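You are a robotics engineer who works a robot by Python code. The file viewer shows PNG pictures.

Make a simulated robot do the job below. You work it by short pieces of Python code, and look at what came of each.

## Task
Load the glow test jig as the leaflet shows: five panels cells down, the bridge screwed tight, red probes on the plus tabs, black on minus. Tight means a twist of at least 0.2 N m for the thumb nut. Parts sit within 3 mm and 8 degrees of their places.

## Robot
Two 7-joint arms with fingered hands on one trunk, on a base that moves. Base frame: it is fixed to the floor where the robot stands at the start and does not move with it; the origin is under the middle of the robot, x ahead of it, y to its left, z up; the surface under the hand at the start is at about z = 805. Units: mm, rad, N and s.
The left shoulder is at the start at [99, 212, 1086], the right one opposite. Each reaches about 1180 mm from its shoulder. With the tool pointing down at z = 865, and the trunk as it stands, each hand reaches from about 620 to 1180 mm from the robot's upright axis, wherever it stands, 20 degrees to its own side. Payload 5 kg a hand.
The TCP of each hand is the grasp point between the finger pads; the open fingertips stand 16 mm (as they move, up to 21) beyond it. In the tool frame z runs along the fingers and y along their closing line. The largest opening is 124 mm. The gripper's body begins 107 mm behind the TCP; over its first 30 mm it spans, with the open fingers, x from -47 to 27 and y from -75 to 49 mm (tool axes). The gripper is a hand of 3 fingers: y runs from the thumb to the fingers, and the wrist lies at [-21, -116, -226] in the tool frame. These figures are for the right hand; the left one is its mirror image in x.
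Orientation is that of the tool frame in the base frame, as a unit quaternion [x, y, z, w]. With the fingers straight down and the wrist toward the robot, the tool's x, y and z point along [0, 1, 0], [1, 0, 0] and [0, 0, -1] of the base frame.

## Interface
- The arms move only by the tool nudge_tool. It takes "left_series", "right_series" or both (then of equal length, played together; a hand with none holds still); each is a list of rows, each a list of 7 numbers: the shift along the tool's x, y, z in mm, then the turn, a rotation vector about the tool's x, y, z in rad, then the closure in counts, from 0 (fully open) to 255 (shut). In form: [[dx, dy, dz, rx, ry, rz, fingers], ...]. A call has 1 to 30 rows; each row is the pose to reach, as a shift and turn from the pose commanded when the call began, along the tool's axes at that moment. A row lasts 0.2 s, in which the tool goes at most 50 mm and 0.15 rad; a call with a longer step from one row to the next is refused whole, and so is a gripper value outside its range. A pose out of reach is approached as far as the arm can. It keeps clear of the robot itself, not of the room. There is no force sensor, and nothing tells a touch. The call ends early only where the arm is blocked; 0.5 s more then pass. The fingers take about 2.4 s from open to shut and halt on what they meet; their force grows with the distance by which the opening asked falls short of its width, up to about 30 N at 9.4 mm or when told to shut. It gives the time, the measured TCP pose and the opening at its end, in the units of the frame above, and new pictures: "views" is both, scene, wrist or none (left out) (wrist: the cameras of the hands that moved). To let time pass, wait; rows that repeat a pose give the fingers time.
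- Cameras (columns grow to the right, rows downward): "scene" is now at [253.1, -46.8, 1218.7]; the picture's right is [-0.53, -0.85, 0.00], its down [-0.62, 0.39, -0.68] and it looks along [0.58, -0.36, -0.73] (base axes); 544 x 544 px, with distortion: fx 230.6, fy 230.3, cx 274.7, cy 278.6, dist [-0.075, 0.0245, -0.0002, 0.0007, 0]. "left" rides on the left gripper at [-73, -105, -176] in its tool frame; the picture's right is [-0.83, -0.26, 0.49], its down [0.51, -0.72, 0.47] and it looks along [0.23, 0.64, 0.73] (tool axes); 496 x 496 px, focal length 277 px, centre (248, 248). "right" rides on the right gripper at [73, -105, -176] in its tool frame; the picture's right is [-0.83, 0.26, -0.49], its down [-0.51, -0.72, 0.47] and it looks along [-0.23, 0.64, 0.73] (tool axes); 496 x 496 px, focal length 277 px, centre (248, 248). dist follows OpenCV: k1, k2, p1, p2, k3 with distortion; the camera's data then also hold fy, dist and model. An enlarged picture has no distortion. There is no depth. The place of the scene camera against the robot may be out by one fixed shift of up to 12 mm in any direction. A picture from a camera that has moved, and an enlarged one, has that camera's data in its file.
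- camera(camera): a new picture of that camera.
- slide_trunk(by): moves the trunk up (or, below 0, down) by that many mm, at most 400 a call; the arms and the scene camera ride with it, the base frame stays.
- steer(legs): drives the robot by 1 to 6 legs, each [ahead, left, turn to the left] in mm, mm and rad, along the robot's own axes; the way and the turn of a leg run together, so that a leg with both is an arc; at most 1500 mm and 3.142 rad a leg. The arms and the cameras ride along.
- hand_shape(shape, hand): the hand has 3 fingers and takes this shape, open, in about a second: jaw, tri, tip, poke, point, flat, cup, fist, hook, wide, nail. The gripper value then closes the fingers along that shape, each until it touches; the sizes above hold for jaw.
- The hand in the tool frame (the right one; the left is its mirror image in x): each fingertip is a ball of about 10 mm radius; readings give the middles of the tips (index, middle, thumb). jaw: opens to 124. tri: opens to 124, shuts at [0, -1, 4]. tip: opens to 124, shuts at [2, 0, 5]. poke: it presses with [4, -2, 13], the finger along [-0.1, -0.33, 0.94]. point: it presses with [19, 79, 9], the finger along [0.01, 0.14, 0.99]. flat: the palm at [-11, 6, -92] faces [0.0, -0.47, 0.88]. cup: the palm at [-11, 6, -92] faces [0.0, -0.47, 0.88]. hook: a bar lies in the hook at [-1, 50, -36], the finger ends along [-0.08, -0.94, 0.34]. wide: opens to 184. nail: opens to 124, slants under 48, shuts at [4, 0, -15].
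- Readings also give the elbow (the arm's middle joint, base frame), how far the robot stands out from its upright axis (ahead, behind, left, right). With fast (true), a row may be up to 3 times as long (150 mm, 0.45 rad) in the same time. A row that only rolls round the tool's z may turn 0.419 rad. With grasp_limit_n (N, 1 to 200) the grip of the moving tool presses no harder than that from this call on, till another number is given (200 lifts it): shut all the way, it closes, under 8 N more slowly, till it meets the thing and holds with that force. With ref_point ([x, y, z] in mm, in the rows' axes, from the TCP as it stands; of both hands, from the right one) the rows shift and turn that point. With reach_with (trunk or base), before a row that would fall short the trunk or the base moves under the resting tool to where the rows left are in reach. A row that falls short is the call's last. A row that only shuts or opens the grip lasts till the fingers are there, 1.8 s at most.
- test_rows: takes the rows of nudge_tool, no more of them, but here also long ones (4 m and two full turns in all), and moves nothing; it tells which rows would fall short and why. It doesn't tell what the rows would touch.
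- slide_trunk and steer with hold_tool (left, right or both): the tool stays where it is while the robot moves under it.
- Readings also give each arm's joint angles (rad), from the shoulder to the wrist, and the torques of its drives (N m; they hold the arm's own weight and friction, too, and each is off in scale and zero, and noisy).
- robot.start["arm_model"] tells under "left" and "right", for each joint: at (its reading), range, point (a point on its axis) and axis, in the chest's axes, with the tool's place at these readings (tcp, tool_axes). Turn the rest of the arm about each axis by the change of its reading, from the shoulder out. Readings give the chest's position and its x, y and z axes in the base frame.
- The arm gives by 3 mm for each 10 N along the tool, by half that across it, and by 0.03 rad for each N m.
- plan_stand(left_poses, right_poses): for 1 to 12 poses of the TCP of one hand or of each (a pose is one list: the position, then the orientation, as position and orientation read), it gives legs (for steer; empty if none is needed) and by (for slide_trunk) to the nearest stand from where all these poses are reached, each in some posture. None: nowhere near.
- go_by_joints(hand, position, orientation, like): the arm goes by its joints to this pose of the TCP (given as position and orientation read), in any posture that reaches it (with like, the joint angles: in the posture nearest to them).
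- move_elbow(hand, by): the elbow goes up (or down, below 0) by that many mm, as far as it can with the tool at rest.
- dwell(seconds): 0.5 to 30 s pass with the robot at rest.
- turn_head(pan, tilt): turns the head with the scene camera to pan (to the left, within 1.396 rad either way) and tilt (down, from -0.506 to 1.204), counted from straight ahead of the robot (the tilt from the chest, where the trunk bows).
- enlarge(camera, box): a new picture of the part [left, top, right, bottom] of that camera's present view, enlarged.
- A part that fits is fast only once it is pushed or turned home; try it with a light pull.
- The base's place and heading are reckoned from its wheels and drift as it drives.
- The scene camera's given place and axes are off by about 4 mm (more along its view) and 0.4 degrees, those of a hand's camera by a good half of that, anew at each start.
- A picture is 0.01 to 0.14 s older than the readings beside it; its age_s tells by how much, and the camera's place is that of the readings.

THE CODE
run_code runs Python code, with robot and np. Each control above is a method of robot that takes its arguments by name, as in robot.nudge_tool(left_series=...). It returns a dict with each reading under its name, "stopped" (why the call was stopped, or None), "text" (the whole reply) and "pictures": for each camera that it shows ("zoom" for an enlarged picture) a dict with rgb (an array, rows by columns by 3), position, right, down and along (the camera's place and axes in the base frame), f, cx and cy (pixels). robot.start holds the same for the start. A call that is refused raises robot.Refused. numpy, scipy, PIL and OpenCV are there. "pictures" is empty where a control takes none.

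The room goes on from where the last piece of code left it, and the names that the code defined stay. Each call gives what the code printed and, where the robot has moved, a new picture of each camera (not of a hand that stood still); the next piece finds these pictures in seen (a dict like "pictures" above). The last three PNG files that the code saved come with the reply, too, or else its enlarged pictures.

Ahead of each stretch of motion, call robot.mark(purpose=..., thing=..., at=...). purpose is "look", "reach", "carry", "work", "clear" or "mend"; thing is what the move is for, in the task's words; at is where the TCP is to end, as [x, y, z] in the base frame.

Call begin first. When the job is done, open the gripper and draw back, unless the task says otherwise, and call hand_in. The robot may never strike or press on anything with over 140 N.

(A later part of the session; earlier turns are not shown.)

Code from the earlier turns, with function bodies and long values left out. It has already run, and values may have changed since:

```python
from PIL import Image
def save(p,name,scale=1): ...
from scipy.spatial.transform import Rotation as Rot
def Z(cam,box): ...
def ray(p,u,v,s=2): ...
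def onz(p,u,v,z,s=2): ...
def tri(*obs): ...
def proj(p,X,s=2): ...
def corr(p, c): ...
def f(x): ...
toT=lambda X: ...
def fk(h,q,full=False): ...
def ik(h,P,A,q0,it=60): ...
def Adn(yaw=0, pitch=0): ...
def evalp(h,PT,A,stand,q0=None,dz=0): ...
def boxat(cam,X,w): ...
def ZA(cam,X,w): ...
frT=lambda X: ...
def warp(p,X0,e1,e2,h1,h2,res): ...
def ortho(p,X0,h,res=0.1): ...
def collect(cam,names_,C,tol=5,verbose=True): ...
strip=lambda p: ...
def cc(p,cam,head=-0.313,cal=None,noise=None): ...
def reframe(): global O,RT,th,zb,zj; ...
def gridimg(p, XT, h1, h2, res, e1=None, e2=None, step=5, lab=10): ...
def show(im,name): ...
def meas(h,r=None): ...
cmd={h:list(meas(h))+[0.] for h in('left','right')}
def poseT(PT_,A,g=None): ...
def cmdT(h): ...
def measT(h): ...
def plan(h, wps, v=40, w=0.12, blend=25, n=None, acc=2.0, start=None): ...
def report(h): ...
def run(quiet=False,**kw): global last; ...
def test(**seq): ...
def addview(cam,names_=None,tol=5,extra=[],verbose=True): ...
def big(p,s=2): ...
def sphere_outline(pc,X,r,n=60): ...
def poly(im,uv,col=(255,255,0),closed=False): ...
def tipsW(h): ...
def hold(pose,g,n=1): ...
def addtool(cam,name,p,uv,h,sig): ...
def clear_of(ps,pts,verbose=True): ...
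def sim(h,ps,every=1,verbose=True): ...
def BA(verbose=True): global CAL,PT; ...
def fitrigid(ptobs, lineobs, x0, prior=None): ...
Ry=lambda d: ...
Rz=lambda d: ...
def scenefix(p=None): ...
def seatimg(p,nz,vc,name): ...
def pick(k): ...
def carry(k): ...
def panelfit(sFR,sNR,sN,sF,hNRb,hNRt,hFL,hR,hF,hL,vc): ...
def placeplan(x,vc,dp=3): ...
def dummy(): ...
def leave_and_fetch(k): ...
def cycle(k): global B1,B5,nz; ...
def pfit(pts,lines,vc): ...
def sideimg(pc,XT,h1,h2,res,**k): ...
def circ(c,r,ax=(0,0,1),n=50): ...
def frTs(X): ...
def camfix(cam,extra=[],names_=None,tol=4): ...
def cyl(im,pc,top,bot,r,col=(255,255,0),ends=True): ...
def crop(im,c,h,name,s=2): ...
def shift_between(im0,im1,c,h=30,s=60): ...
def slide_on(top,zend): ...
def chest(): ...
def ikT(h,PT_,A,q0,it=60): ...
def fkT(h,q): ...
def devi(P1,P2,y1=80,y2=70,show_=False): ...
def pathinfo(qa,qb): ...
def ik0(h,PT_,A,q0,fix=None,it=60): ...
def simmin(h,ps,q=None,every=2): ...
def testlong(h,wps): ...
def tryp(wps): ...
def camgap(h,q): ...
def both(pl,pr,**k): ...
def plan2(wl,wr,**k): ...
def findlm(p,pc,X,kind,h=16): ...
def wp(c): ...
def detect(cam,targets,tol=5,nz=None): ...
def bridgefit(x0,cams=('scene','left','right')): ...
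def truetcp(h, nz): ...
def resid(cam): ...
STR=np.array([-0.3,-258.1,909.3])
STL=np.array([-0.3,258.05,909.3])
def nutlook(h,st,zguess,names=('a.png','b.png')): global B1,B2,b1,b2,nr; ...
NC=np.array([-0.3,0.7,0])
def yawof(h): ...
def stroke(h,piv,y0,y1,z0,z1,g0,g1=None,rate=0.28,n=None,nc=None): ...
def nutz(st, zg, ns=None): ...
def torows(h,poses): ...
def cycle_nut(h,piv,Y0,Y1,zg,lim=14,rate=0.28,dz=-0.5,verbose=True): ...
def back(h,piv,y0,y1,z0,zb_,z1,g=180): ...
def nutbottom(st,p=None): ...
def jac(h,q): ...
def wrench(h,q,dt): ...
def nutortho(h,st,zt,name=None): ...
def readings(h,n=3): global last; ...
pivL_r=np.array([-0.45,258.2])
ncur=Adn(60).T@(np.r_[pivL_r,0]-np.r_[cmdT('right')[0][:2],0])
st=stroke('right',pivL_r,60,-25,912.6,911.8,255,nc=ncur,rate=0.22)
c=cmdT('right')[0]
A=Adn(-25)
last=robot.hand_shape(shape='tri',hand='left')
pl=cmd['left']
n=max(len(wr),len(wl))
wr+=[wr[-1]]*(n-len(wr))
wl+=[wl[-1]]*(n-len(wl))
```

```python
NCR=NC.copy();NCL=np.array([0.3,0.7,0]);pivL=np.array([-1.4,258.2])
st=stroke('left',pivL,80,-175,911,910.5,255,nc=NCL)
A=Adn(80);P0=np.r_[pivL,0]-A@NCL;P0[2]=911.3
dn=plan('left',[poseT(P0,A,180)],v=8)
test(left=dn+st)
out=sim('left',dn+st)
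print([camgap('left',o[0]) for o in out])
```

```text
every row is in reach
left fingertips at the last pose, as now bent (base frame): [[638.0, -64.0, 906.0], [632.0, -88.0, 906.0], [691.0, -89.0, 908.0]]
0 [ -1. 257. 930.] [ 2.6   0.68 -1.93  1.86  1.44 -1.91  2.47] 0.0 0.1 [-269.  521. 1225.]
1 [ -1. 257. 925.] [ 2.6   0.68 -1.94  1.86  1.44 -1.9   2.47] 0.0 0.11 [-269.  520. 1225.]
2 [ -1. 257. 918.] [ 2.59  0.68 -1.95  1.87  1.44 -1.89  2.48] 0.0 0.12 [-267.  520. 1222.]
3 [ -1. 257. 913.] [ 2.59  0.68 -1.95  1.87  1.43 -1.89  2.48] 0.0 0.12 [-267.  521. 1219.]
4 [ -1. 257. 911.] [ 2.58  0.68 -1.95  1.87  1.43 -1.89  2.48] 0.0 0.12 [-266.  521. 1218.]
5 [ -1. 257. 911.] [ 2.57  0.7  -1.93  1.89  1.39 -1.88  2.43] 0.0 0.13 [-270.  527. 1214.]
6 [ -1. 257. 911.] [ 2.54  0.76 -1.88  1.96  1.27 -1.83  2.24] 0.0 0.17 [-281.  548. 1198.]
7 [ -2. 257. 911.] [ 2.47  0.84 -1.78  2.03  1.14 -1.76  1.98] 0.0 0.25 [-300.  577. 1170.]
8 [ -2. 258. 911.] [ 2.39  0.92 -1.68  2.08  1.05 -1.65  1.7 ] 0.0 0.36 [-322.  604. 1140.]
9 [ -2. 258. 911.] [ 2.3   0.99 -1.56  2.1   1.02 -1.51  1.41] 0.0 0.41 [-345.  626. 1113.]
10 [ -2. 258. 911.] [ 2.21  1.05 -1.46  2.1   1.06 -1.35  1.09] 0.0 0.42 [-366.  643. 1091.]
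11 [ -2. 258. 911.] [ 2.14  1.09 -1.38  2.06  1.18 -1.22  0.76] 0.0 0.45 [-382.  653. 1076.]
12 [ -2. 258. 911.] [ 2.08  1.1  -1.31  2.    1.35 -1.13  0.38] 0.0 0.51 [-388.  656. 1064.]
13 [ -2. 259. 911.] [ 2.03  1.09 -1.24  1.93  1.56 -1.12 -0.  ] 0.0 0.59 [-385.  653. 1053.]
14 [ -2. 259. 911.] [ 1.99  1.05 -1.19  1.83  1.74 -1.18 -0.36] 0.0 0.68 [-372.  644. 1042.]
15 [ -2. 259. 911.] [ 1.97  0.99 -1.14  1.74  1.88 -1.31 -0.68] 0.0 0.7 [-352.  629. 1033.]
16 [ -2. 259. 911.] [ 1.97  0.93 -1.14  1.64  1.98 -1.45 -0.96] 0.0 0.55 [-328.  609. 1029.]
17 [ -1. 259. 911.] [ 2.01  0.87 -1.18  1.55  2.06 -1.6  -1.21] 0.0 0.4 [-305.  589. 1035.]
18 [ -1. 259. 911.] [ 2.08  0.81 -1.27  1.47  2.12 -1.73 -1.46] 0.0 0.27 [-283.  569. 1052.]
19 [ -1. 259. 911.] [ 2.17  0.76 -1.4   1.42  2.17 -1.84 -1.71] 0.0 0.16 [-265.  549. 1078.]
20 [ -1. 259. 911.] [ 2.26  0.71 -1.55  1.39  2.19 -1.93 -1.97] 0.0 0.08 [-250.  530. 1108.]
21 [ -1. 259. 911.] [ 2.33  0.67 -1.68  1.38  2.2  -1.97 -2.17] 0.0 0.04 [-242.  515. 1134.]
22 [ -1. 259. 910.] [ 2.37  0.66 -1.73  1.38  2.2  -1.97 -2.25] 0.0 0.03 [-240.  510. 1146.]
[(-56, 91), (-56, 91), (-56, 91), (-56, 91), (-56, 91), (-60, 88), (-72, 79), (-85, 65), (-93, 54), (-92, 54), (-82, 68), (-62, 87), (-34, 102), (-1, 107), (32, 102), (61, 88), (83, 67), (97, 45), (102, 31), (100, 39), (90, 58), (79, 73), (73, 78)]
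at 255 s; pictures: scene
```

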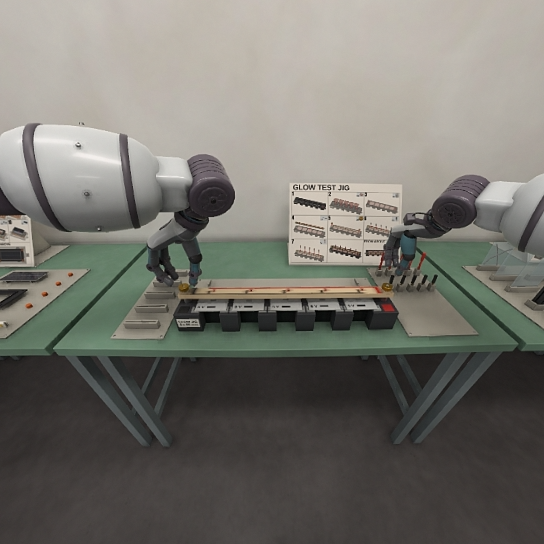

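```python
NC=NCL
P0[2]=911.0;dn=plan('left',[poseT(P0,A,180)],v=8)
robot.mark(purpose='work',thing='second thumb nut',at=list(frT(P0)))
run(left=dn+hold(dn[-1],255,2),grasp_limit_n=14)
print(last['left_fingertips'])
if 10<last['left_finger_gap']<22:
    run(left=stroke('left',pivL,80,-170,911.0,910.5,255),grasp_limit_n=14)
    print(last['left_fingertips'],last['left_joint torques'],nutbottom(STL))
    nutlook('left',pivL_r,908.2)
```

```text
left at [ -0.86 256.04 911.2 ] err [ 0.37 -1.41  0.2 ] rot err mrad [ 2.    0.13 -0.21] gap 16.6 g 255 q [ 2.59  0.68 -1.95  1.87  1.44 -1.89  2.48]
[[-11.5, 15.2, 4.6], [13.0, 14.6, 4.1], [0.2, -20.4, 3.0]]
left at [  0.37 258.11 911.  ] err [ 1.14 -0.5   0.5 ] rot err mrad [-4.1   4.82  4.59] gap 13.9 g 255 q [ 2.36  0.67 -1.71  1.38  2.23 -1.95 -2.17]
[[-12.7, 15.6, 4.6], [12.6, 16.4, 5.6], [1.2, -19.2, 2.4]] [45.3, -0.36, 15.41, -6.72, 0.39, -1.46, 0.1] None
scene 6 lm; nz [-0.08  0.08 -0.1  -0.32 -0.42 -0.03] max res 0.7
left 4 lm; nz [ 2.77  0.03 -3.01 -1.39 -1.09 -0.08] max res 6.0
tcp [  2.73 261.25 911.82] cmd [ -0.76 258.62 910.5 ]
a.png origin 317 352 scale 2
b.png origin 275 233 scale 2
at 262 s; pictures: scene, left, a.png, b.png
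```

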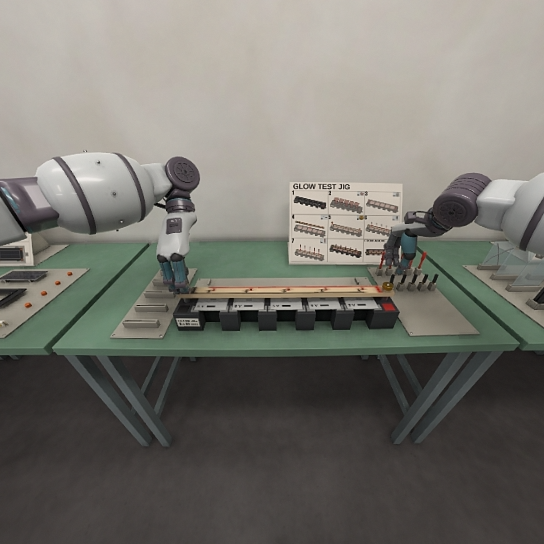

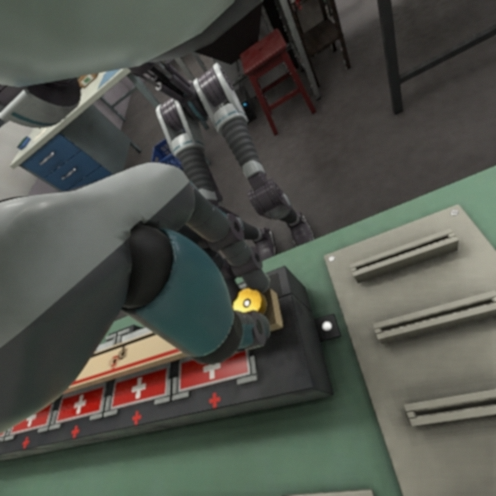

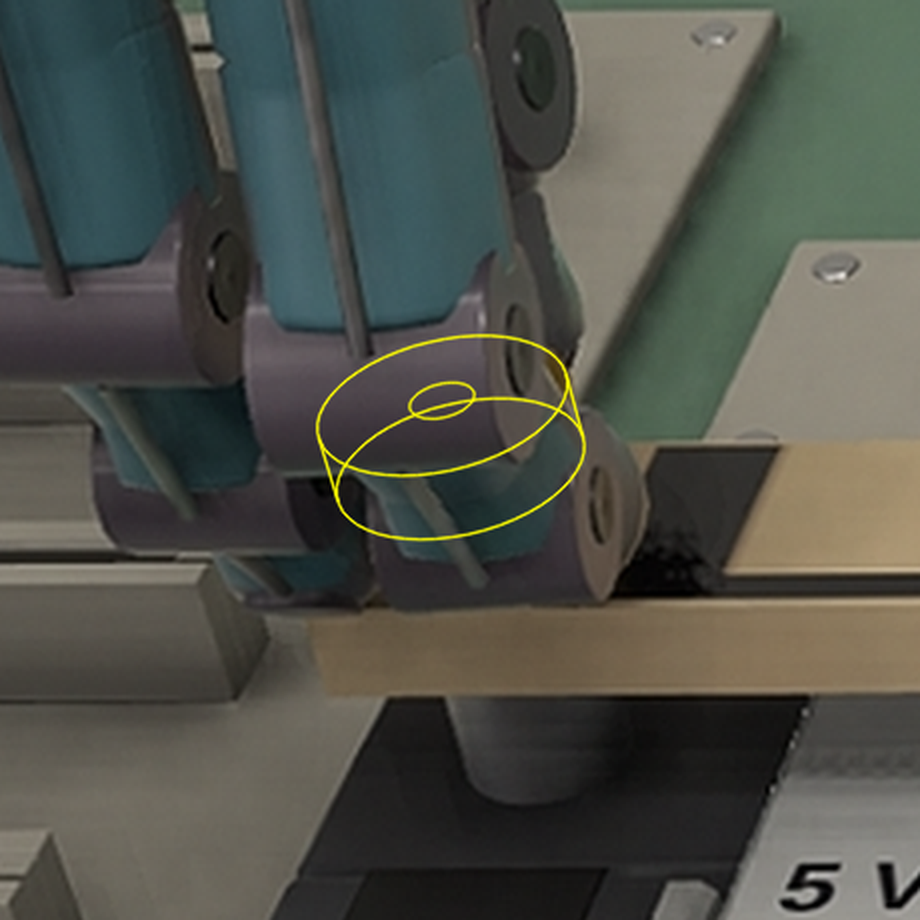

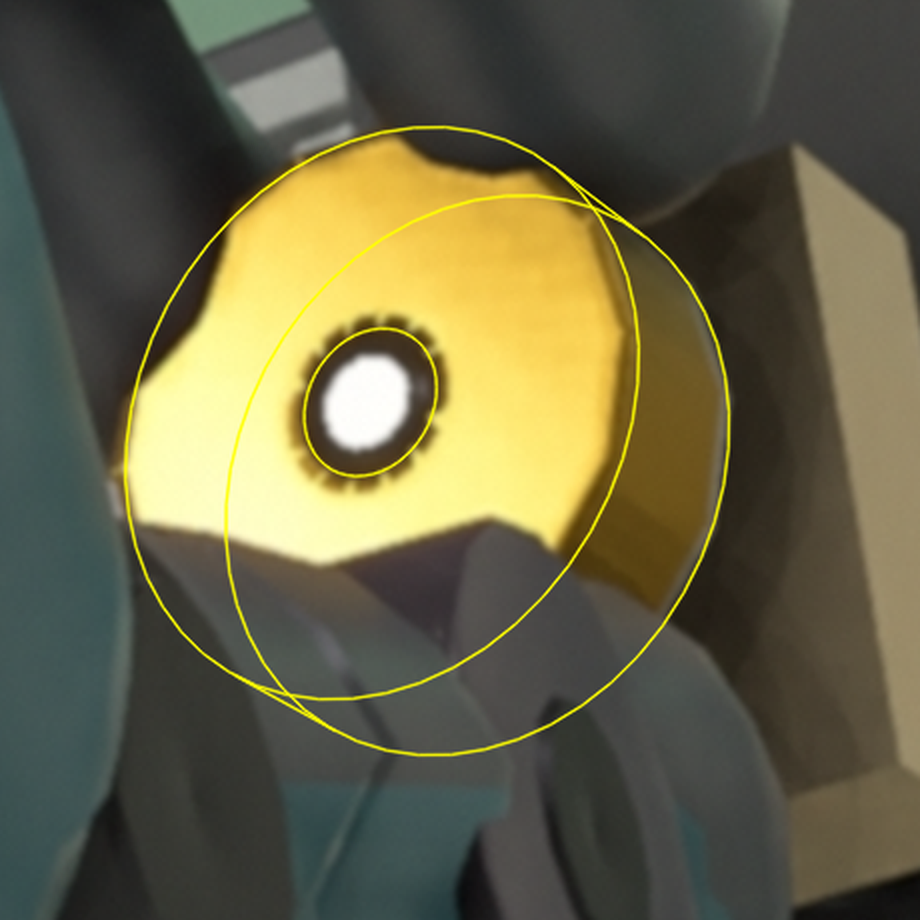

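```python
def cyc(h,piv,Y0,Y1,zg,st,lim=14,dz=-0.5):
    y=yawof(h);z=cmdT(h)[0][2]
    if abs(y-Y1)>180: y+=360*np.sign(Y1-y)
    b=back(h,piv,y,Y0,z,zg+3.2,zg)
    if not run(**{h:hold(cmd[h],180,1)+b+hold(b[-1],255,2)},grasp_limit_n=lim,quiet=True): return False
    nb=nutbottom(st);print('grip',last[h+'_finger_gap'],last[h+'_fingertips'],'nut bottom',nb)
    if last[h+'_finger_gap']<8: return False
    ok=run(**{h:stroke(h,piv,Y0,Y1,zg,zg+dz,255)},grasp_limit_n=lim)
    print(last[h+'_fingertips'],last[h+'_joint torques'],last['time']);return ok
for zg in(910.8,910.5,910.2):
    if not cyc('left',pivL,80,-170,zg,STL): break
p=ZA('left',frT([0,258,905]),110);save(p,'b.png',2)
```

```text
grip 16.8 [[-11.8, 16.3, 5.0], [11.9, 17.2, 5.1], [-0.8, -21.0, 3.3]] nut bottom 898.6
left at [ -1.27 258.01 910.3 ] err [-0.51 -0.61  0.  ] rot err mrad [-2.75 -0.68 -2.56] gap 15.2 g 255 q [ 2.35  0.67 -1.7   1.38  2.21 -1.95 -2.17]
[[-12.4, 14.8, 5.0], [11.9, 17.2, 5.1], [-0.4, -20.8, 2.4]] [43.02, 1.5, 16.84, -6.4, 0.26, -1.23, -0.02] 272.4
grip 16.3 [[-11.5, 16.7, 4.6], [13.2, 15.9, 5.2], [-0.5, -18.9, 3.0]] nut bottom 897.9
left at [  0.54 258.9  908.7 ] err [ 1.31  0.29 -1.3 ] rot err mrad [-2.75 -0.68 -1.05] gap 16.0 g 255 q [ 2.38  0.67 -1.73  1.38  2.23 -1.94 -2.17]
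[[-11.4, 16.1, 4.8], [13.3, 15.4, 4.2], [1.0, -18.9, 2.7]] [42.95, -1.39, 16.91, -4.52, 1.35, -0.41, -0.46] 282.9
grip 19.1 [[-12.8, 15.8, 4.7], [11.9, 17.2, 4.7], [-0.2, -22.4, 2.8]] nut bottom 897.0
left at [ -0.45 258.06 911.2 ] err [ 0.31 -0.55  1.5 ] rot err mrad [-1.71  1.04  1.77] gap 15.1 g 255 q [ 2.36  0.67 -1.7   1.38  2.22 -1.95 -2.16]
[[-12.6, 14.6, 4.8], [12.7, 17.5, 5.8], [0.2, -19.1, 2.7]] [42.83, -0.55, 17.27, -7.71, 0.84, -1.23, 0.02] 293.4
at 293 s; pictures: scene, b.png
```

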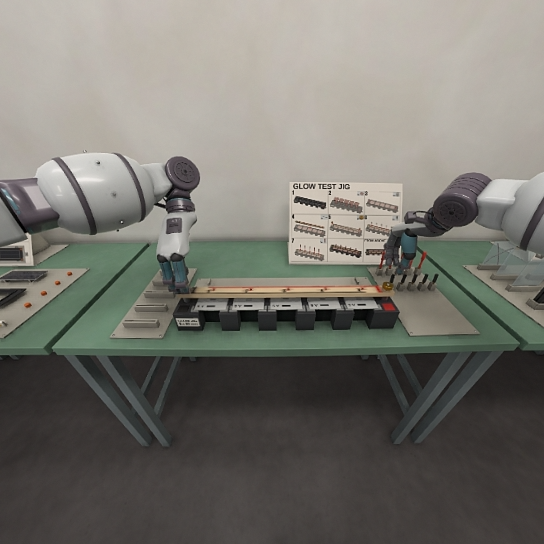

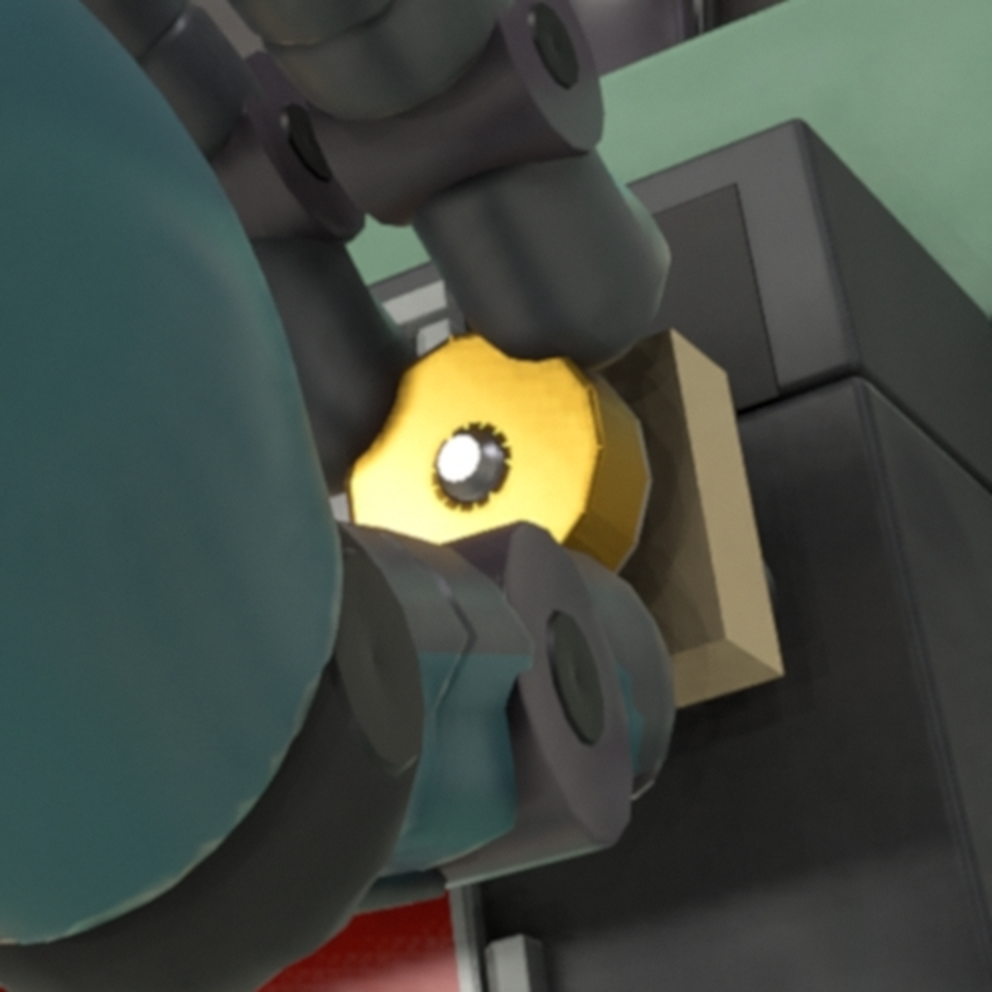

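```python
for zg in(910.0,909.9):
    if not cyc('left',pivL,80,-170,zg,STL,dz=-0.4): break
    e=Rot.from_matrix(measT('left')[1]@cmdT('left')[1].T).as_rotvec()[2]*1e3
    if e>10: break
T_,E_=readings('left',1);print(T_,E_)
p=ZA('left',frT([0,258,905]),110);save(p,'b.png',2)
p=ZA('scene',frT([0,258,900]),91);save(p,'a.png',2)
```

```text
grip 17.7 [[-11.8, 15.7, 5.8], [12.7, 14.7, 5.0], [-0.4, -22.0, 3.0]] nut bottom 896.25
left at [ -1.15 257.95 910.1 ] err [-0.38 -0.67  0.5 ] rot err mrad [-1.04 -1.71 -3.87] gap 16.0 g 255 q [ 2.35  0.67 -1.71  1.38  2.22 -1.95 -2.17]
[[-12.2, 14.4, 5.3], [13.4, 13.0, 5.0], [1.3, -20.2, 3.5]] [45.25, 1.45, 17.48, -9.29, 0.01, -0.93, -0.21] 304.0
grip 16.2 [[-12.2, 14.4, 5.3], [12.8, 17.1, 5.7], [-1.2, -20.8, 3.0]] nut bottom 895.5
left at [ -1.   255.16 910.2 ] err [-0.23 -3.46  0.7 ] rot err mrad [-3.11 -5.13  1.77] gap 16.5 g 255 q [ 2.36  0.67 -1.71  1.38  2.22 -1.94 -2.17]
[[-13.2, 15.9, 5.4], [12.4, 14.2, 3.6], [-2.7, -18.8, 2.9]] [43.04, 1.54, 15.74, -6.64, 0.26, -1.77, -0.01] 314.8
[[43.04  1.54 15.74 -6.64  0.26 -1.77 -0.01]] [[-3.11 -5.13  1.77]]
at 315 s; pictures: scene, b.png, a.png
```

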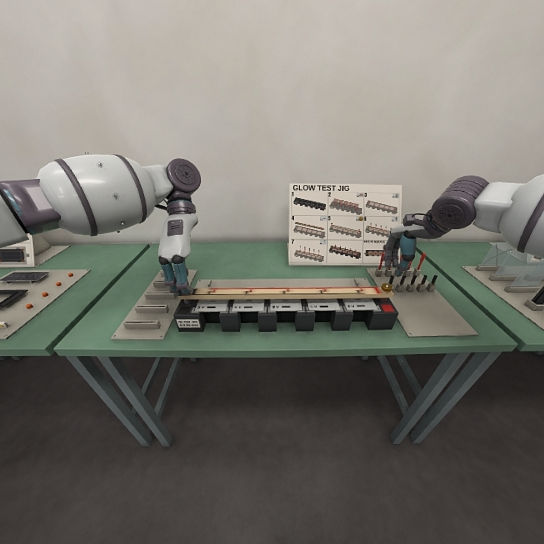

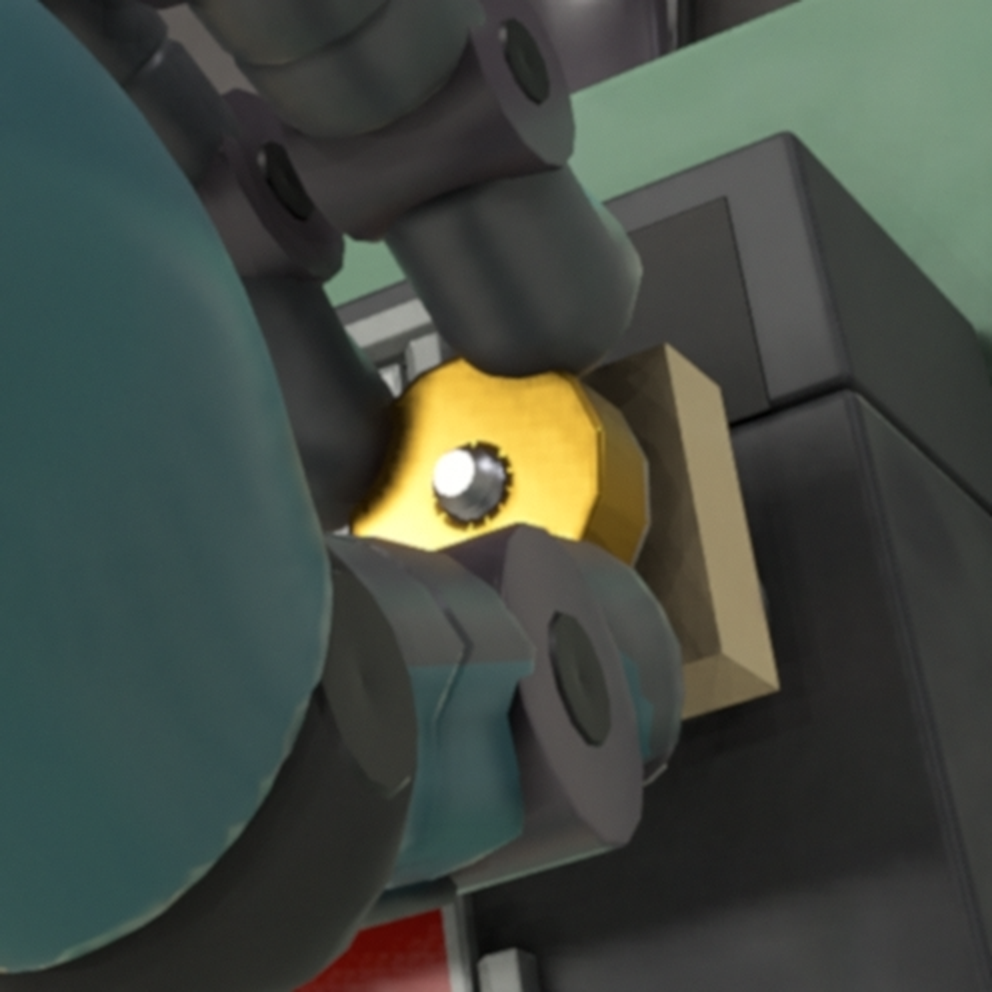

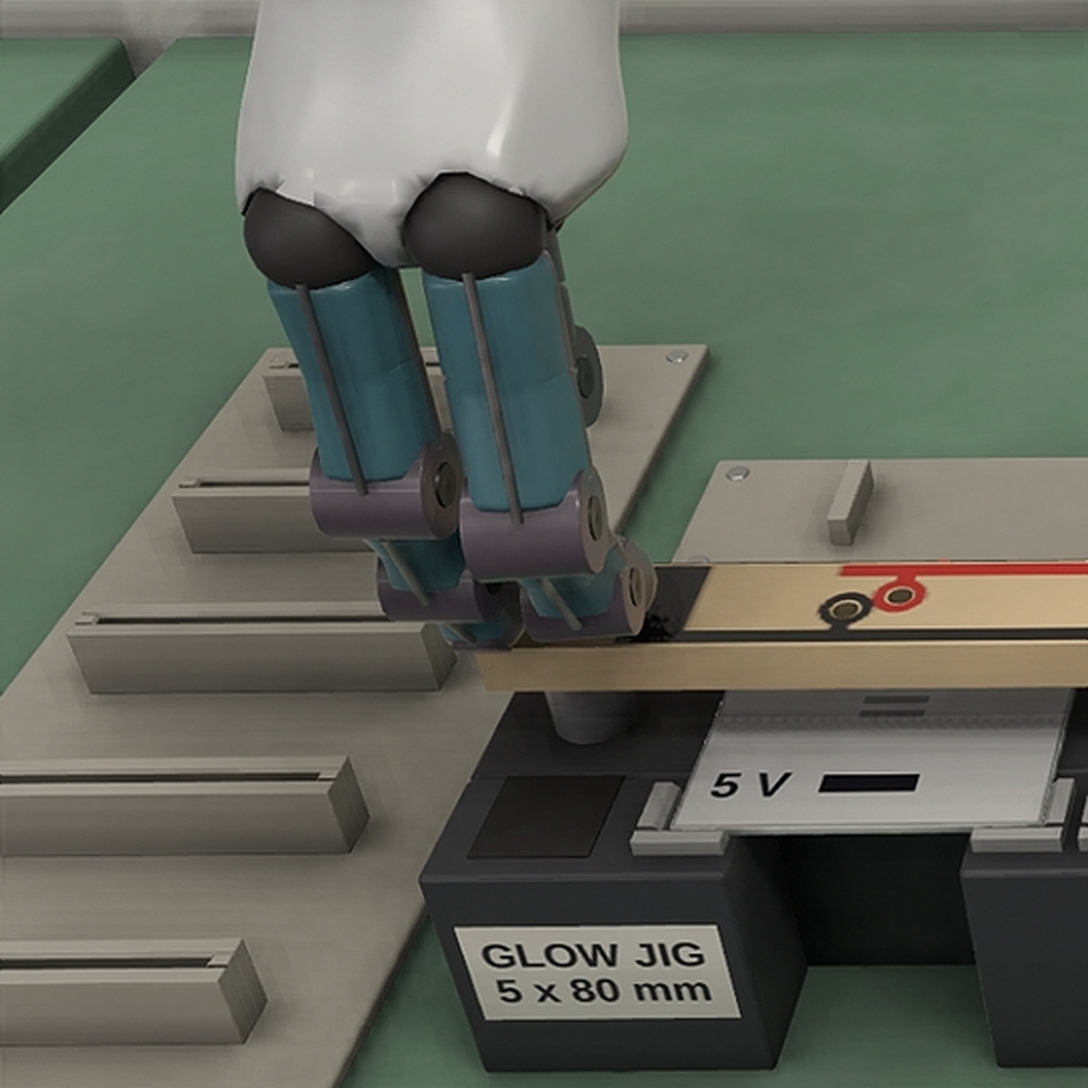

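```python
pR=ZA('right',frT([0,-258,905]),100);save(pR,'a.png',2)
pL=ZA('left',frT([0,258,905]),83);save(pL,'b.png',2)
```

```text
at 315 s; pictures: a.png, b.png
```

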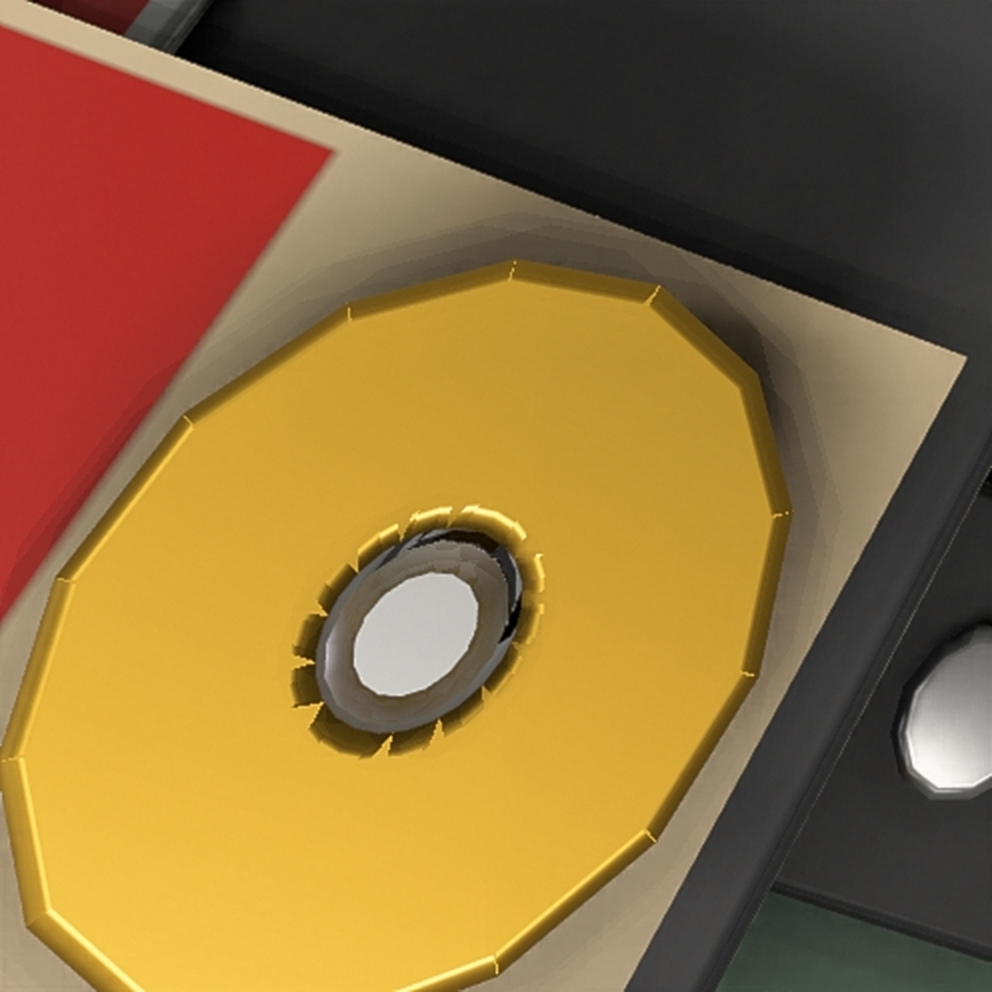

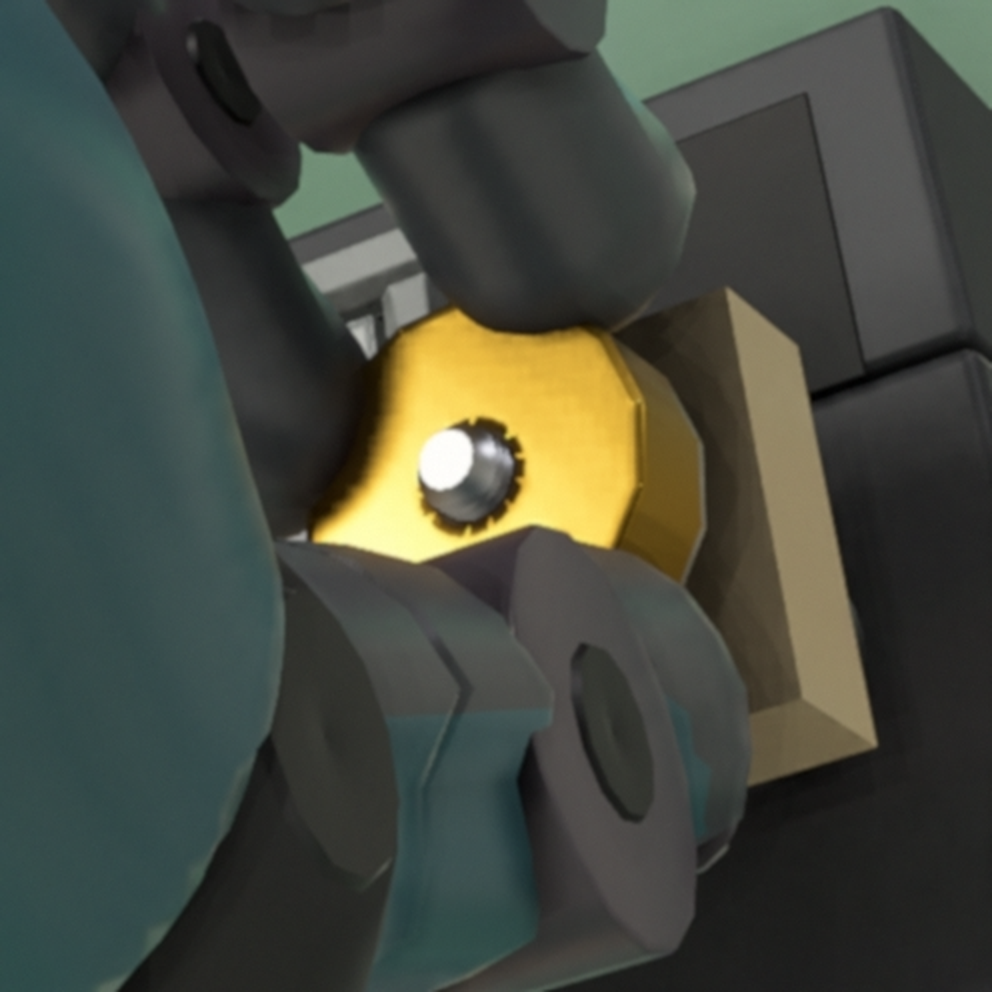

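```python
b=back('left',pivL,-170,32,909.5,913.0,911.5)
run(left=hold(cmd['left'],180,1)+b,grasp_limit_n=14)
print('bottoms L,R',nutbottom(STL),nutbottom(STR))
ns=camfix('scene')
ims=[]
for st_ in(STL,STR):
    p=ZA('scene',frT([st_[0],st_[1],902]),91);pc=cc(p,'scene',noise=ns);im=big(pc);top=np.array([st_[0],st_[1],904.6])
    cyl(im,pc,top-[0,0,0.5],top-[0,0,9],12.8)
    c=proj(pc,frT([st_[0],st_[1],899])).astype(int);ims.append(np.array(Image.fromarray(im[c[1]-125:c[1]+125,c[0]-125:c[0]+125]).resize((750,750),Image.LANCZOS)))
show(np.hstack(ims),'a.png')
pL=ZA('left',frT([0,258,905]),83);save(pL,'b.png',2)
```

```text
left at [ -2.29 257.27 912.1 ] err [-0.46 -0.31  0.6 ] rot err mrad [-5.82 -4.25  0.42] gap 37.4 g 180 q [ 2.48  0.91 -1.77  2.08  1.08 -1.6   1.72]
bottoms L,R None 895.05
scene 6 lm; nz [-0.02  0.1  -0.09 -0.35 -0.4   0.06] max res 0.9
at 319 s; pictures: scene, left, a.png, b.png
```

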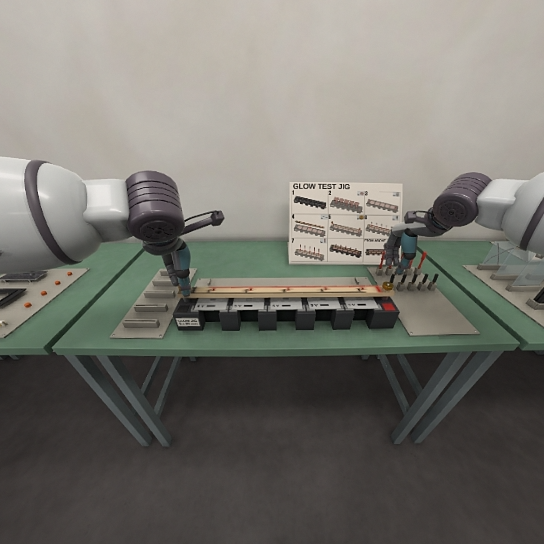

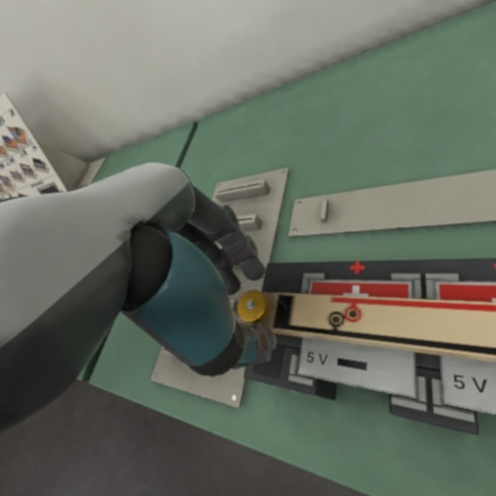

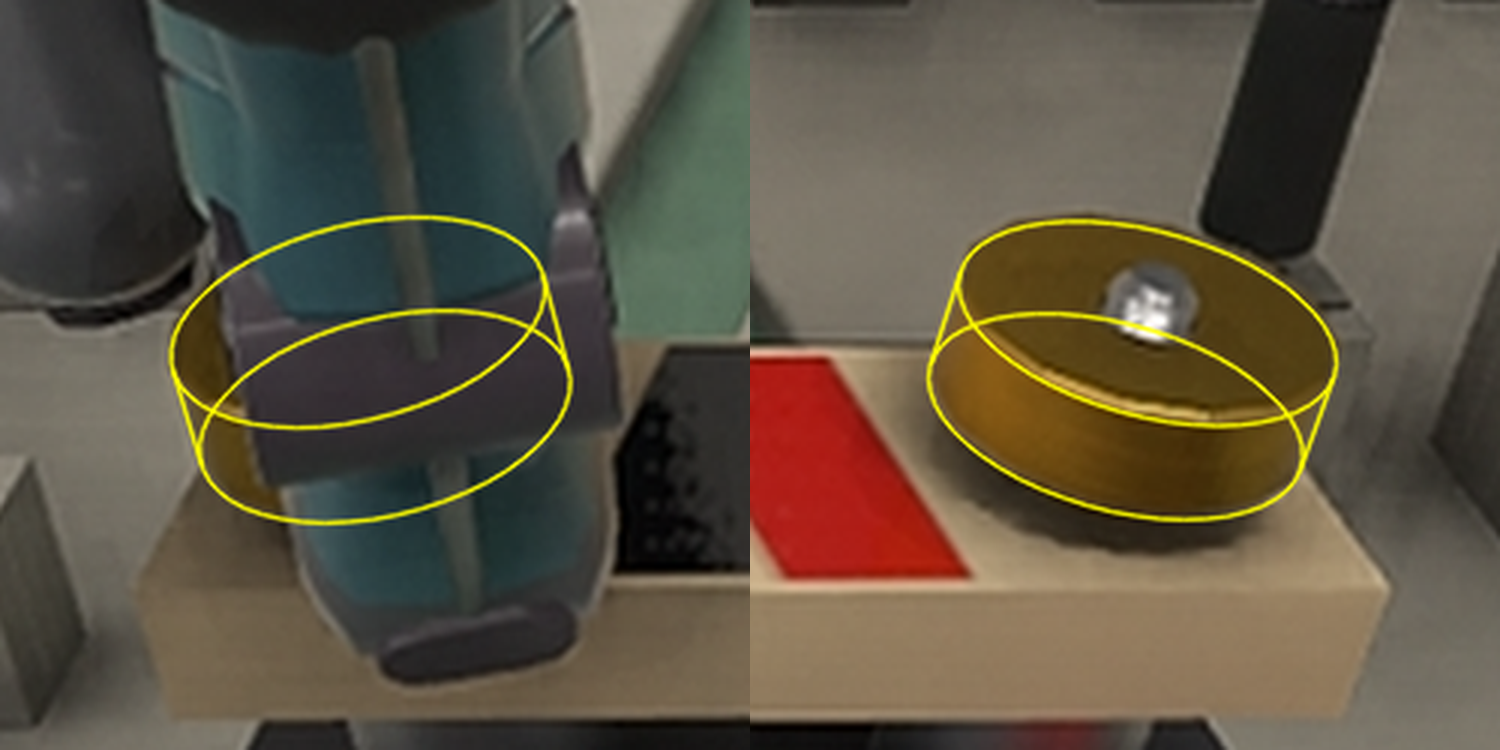

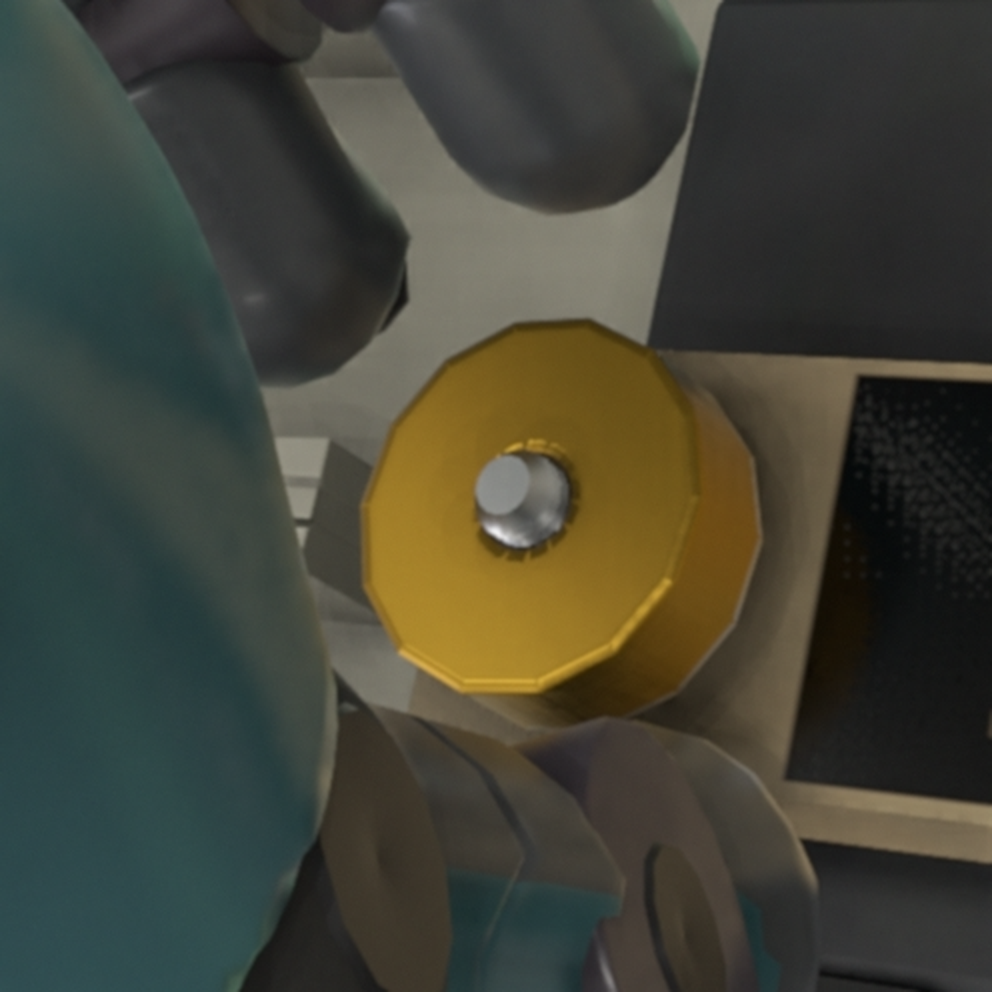

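```python
o0=nutortho('left',pivL_r,904.6)
A=Adn(32);P=np.r_[pivL,0]-A@NC;P[2]=906.6
dn=plan('left',[poseT(P,A,180)],v=3,acc=1)
run(left=dn+hold(dn[-1],255,2),grasp_limit_n=200)
print(last['left_fingertips']);T0_,E0_=readings('left',1);print(T0_,E0_)
o1=nutortho('left',pivL_r,904.6)
if last['left_finger_gap']>10:
    run(left=stroke('left',pivL,32,-8,906.6,906.6,255,rate=0.09),grasp_limit_n=200)
    print(last['left_fingertips']);T1_,E1_=readings('left',2);print(T1_,E1_)
    o2=nutortho('left',pivL_r,904.6)
    show(np.hstack([o0,o1,o2]),'a.png')
pL=ZA('left',frT([0,258,905]),83);save(pL,'b.png',2)
```

```text
left at [ -2.94 256.01 908.2 ] err [-1.11 -1.57  1.6 ] rot err mrad [-0.69 -1.88 -2.39] gap 10.8 g 255 q [ 2.48  0.91 -1.78  2.08  1.08 -1.59  1.73]
[[-12.7, 10.4, 3.5], [12.8, 11.5, 2.5], [0.1, -14.5, 3.5]]
[[32.07 -1.79 16.76 -7.75 -1.63 -0.32 -0.07]] [[-0.69 -1.88 -2.39]]
left at [ -4.65 258.4  910.5 ] err [-2.52  0.4   3.9 ] rot err mrad [-1.05 -4.35 -3.28] gap 3.3 g 255 q [ 2.46  1.07 -1.75  2.09  1.17 -1.15  0.98]
[[-14.6, 12.0, 6.5], [14.8, 3.7, 1.0], [-12.4, -7.1, 1.2]]
[[28.12 -5.8  15.9  -7.15 -0.93  1.64  0.3 ]
 [28.84 -7.01 16.14 -7.01 -0.81  1.5   0.1 ]] [[-1.05 -4.35 -3.28]
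 [-1.05 -4.34 -4.34]]
at 325 s; pictures: scene, left, a.png, b.png
```

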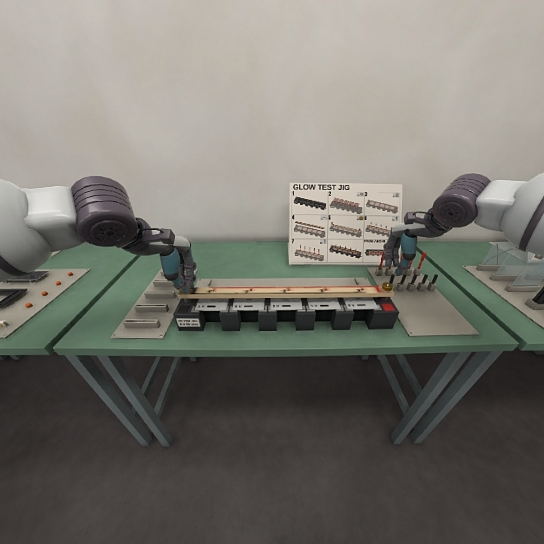

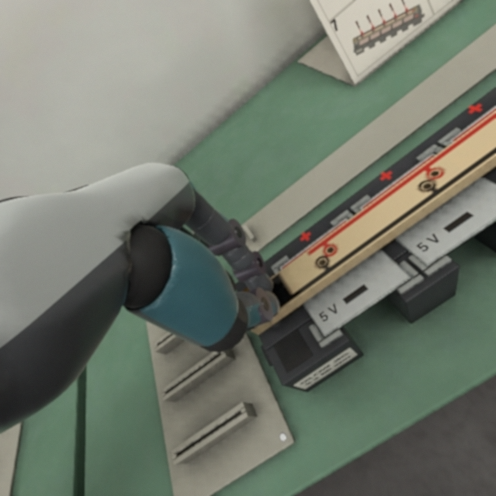

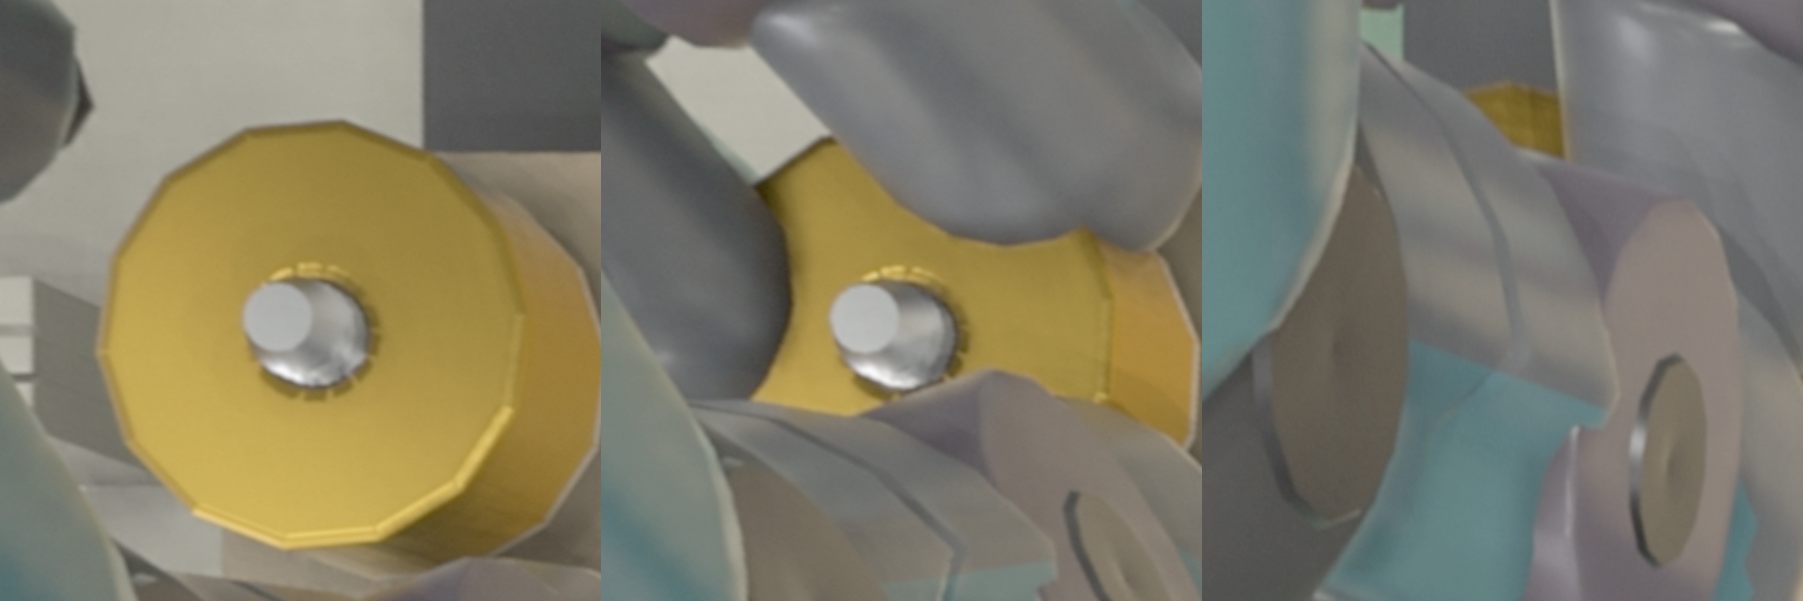

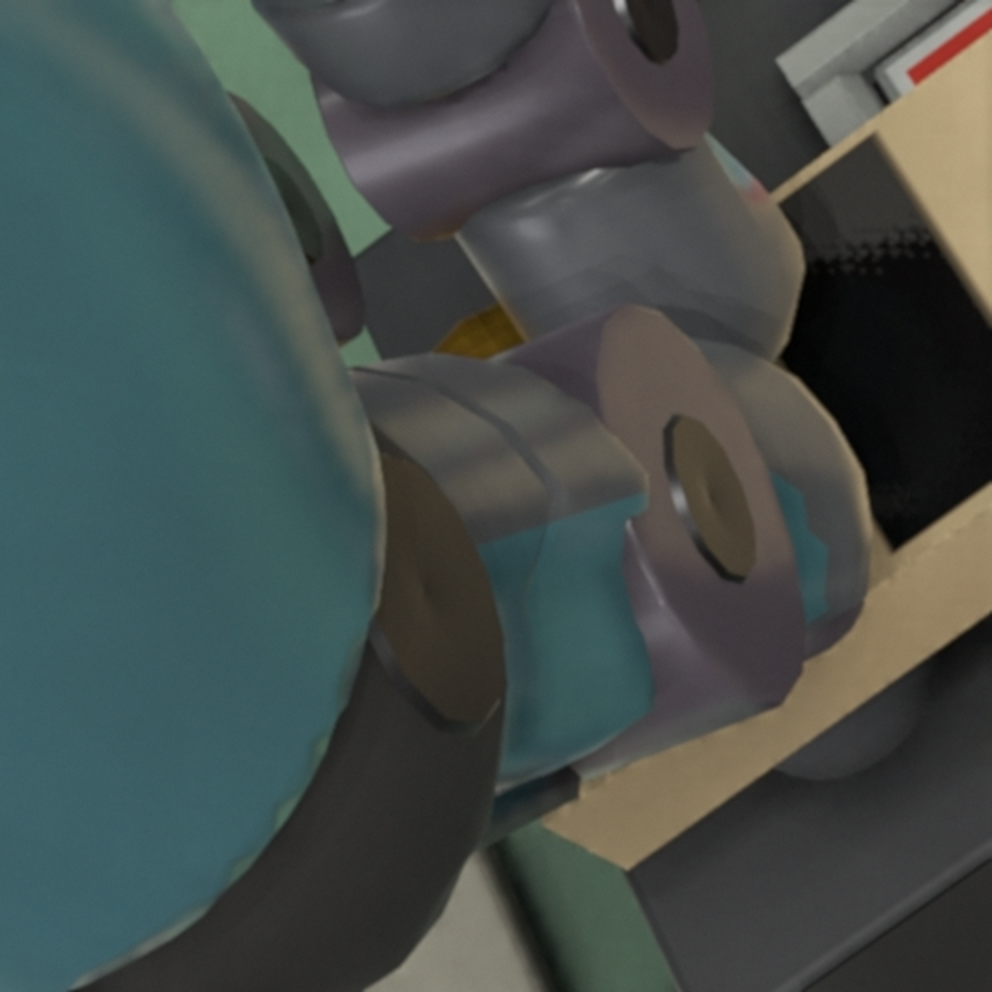

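```python
A=Adn(22);P=np.r_[pivL,0]-A@NC;P[2]=911
robot.mark(purpose='mend',thing='second thumb nut',at=list(frT(P)))
c=cmdT('left')[0]
run(left=[poseT([c[0],c[1],910],Adn(-8),255),poseT([c[0],c[1],912.5],Adn(-8),255),poseT([c[0],c[1],912.5],Adn(-8),180)]+stroke('left',pivL,-8,22,912.5,911,180,rate=0.2),grasp_limit_n=22)
print(last['left_fingertips'])
o3=nutortho('left',pivL_r,904.6);show(np.hstack([o0,o3]),'a.png')
ns=camfix('scene')
p=ZA('scene',frT([0,258,905]),91);pc=cc(p,'scene',noise=ns);im=big(pc)
def sph(im,pc,c,r,col=(255,255,0)):
    d=toT(pc['position'])-c;poly(im,proj(pc,frTs(circ(c,r,d))),col)
Pc,Ac=cmdT('left')
for t in last['left_fingertips']: sph(im,pc,Pc+Ac@np.array(t),10)
crop(im,proj(pc,frT([0,258,905])),230,'b.png')
p=ZA('scene',frT(cmdT('right')[0]),91);pc=cc(p,'scene',noise=ns);im=big(pc);Pc,Ac=cmdT('right')
for t in last['right_fingertips']: sph(im,pc,Pc+Ac@np.array(t),10)
crop(im,proj(pc,frT(Pc)),230,'c.png')
```

```text
left at [ -1.48 256.37 910.4 ] err [ 0.45 -1.29 -0.6 ] rot err mrad [-4.47 -0.11  3.13] gap 39.0 g 180 q [ 2.46  0.95 -1.77  2.09  1.06 -1.48  1.56]
[[-12.1, 28.3, 4.4], [11.6, 28.3, 5.0], [-0.6, -28.8, 2.8]]
scene 6 lm; nz [-0.04  0.08 -0.23 -0.36 -0.39  0.08] max res 0.5
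b.png origin 323 342 scale 2
c.png origin 268 335 scale 2
at 328 s; pictures: scene, left, a.png, b.png, c.png
```

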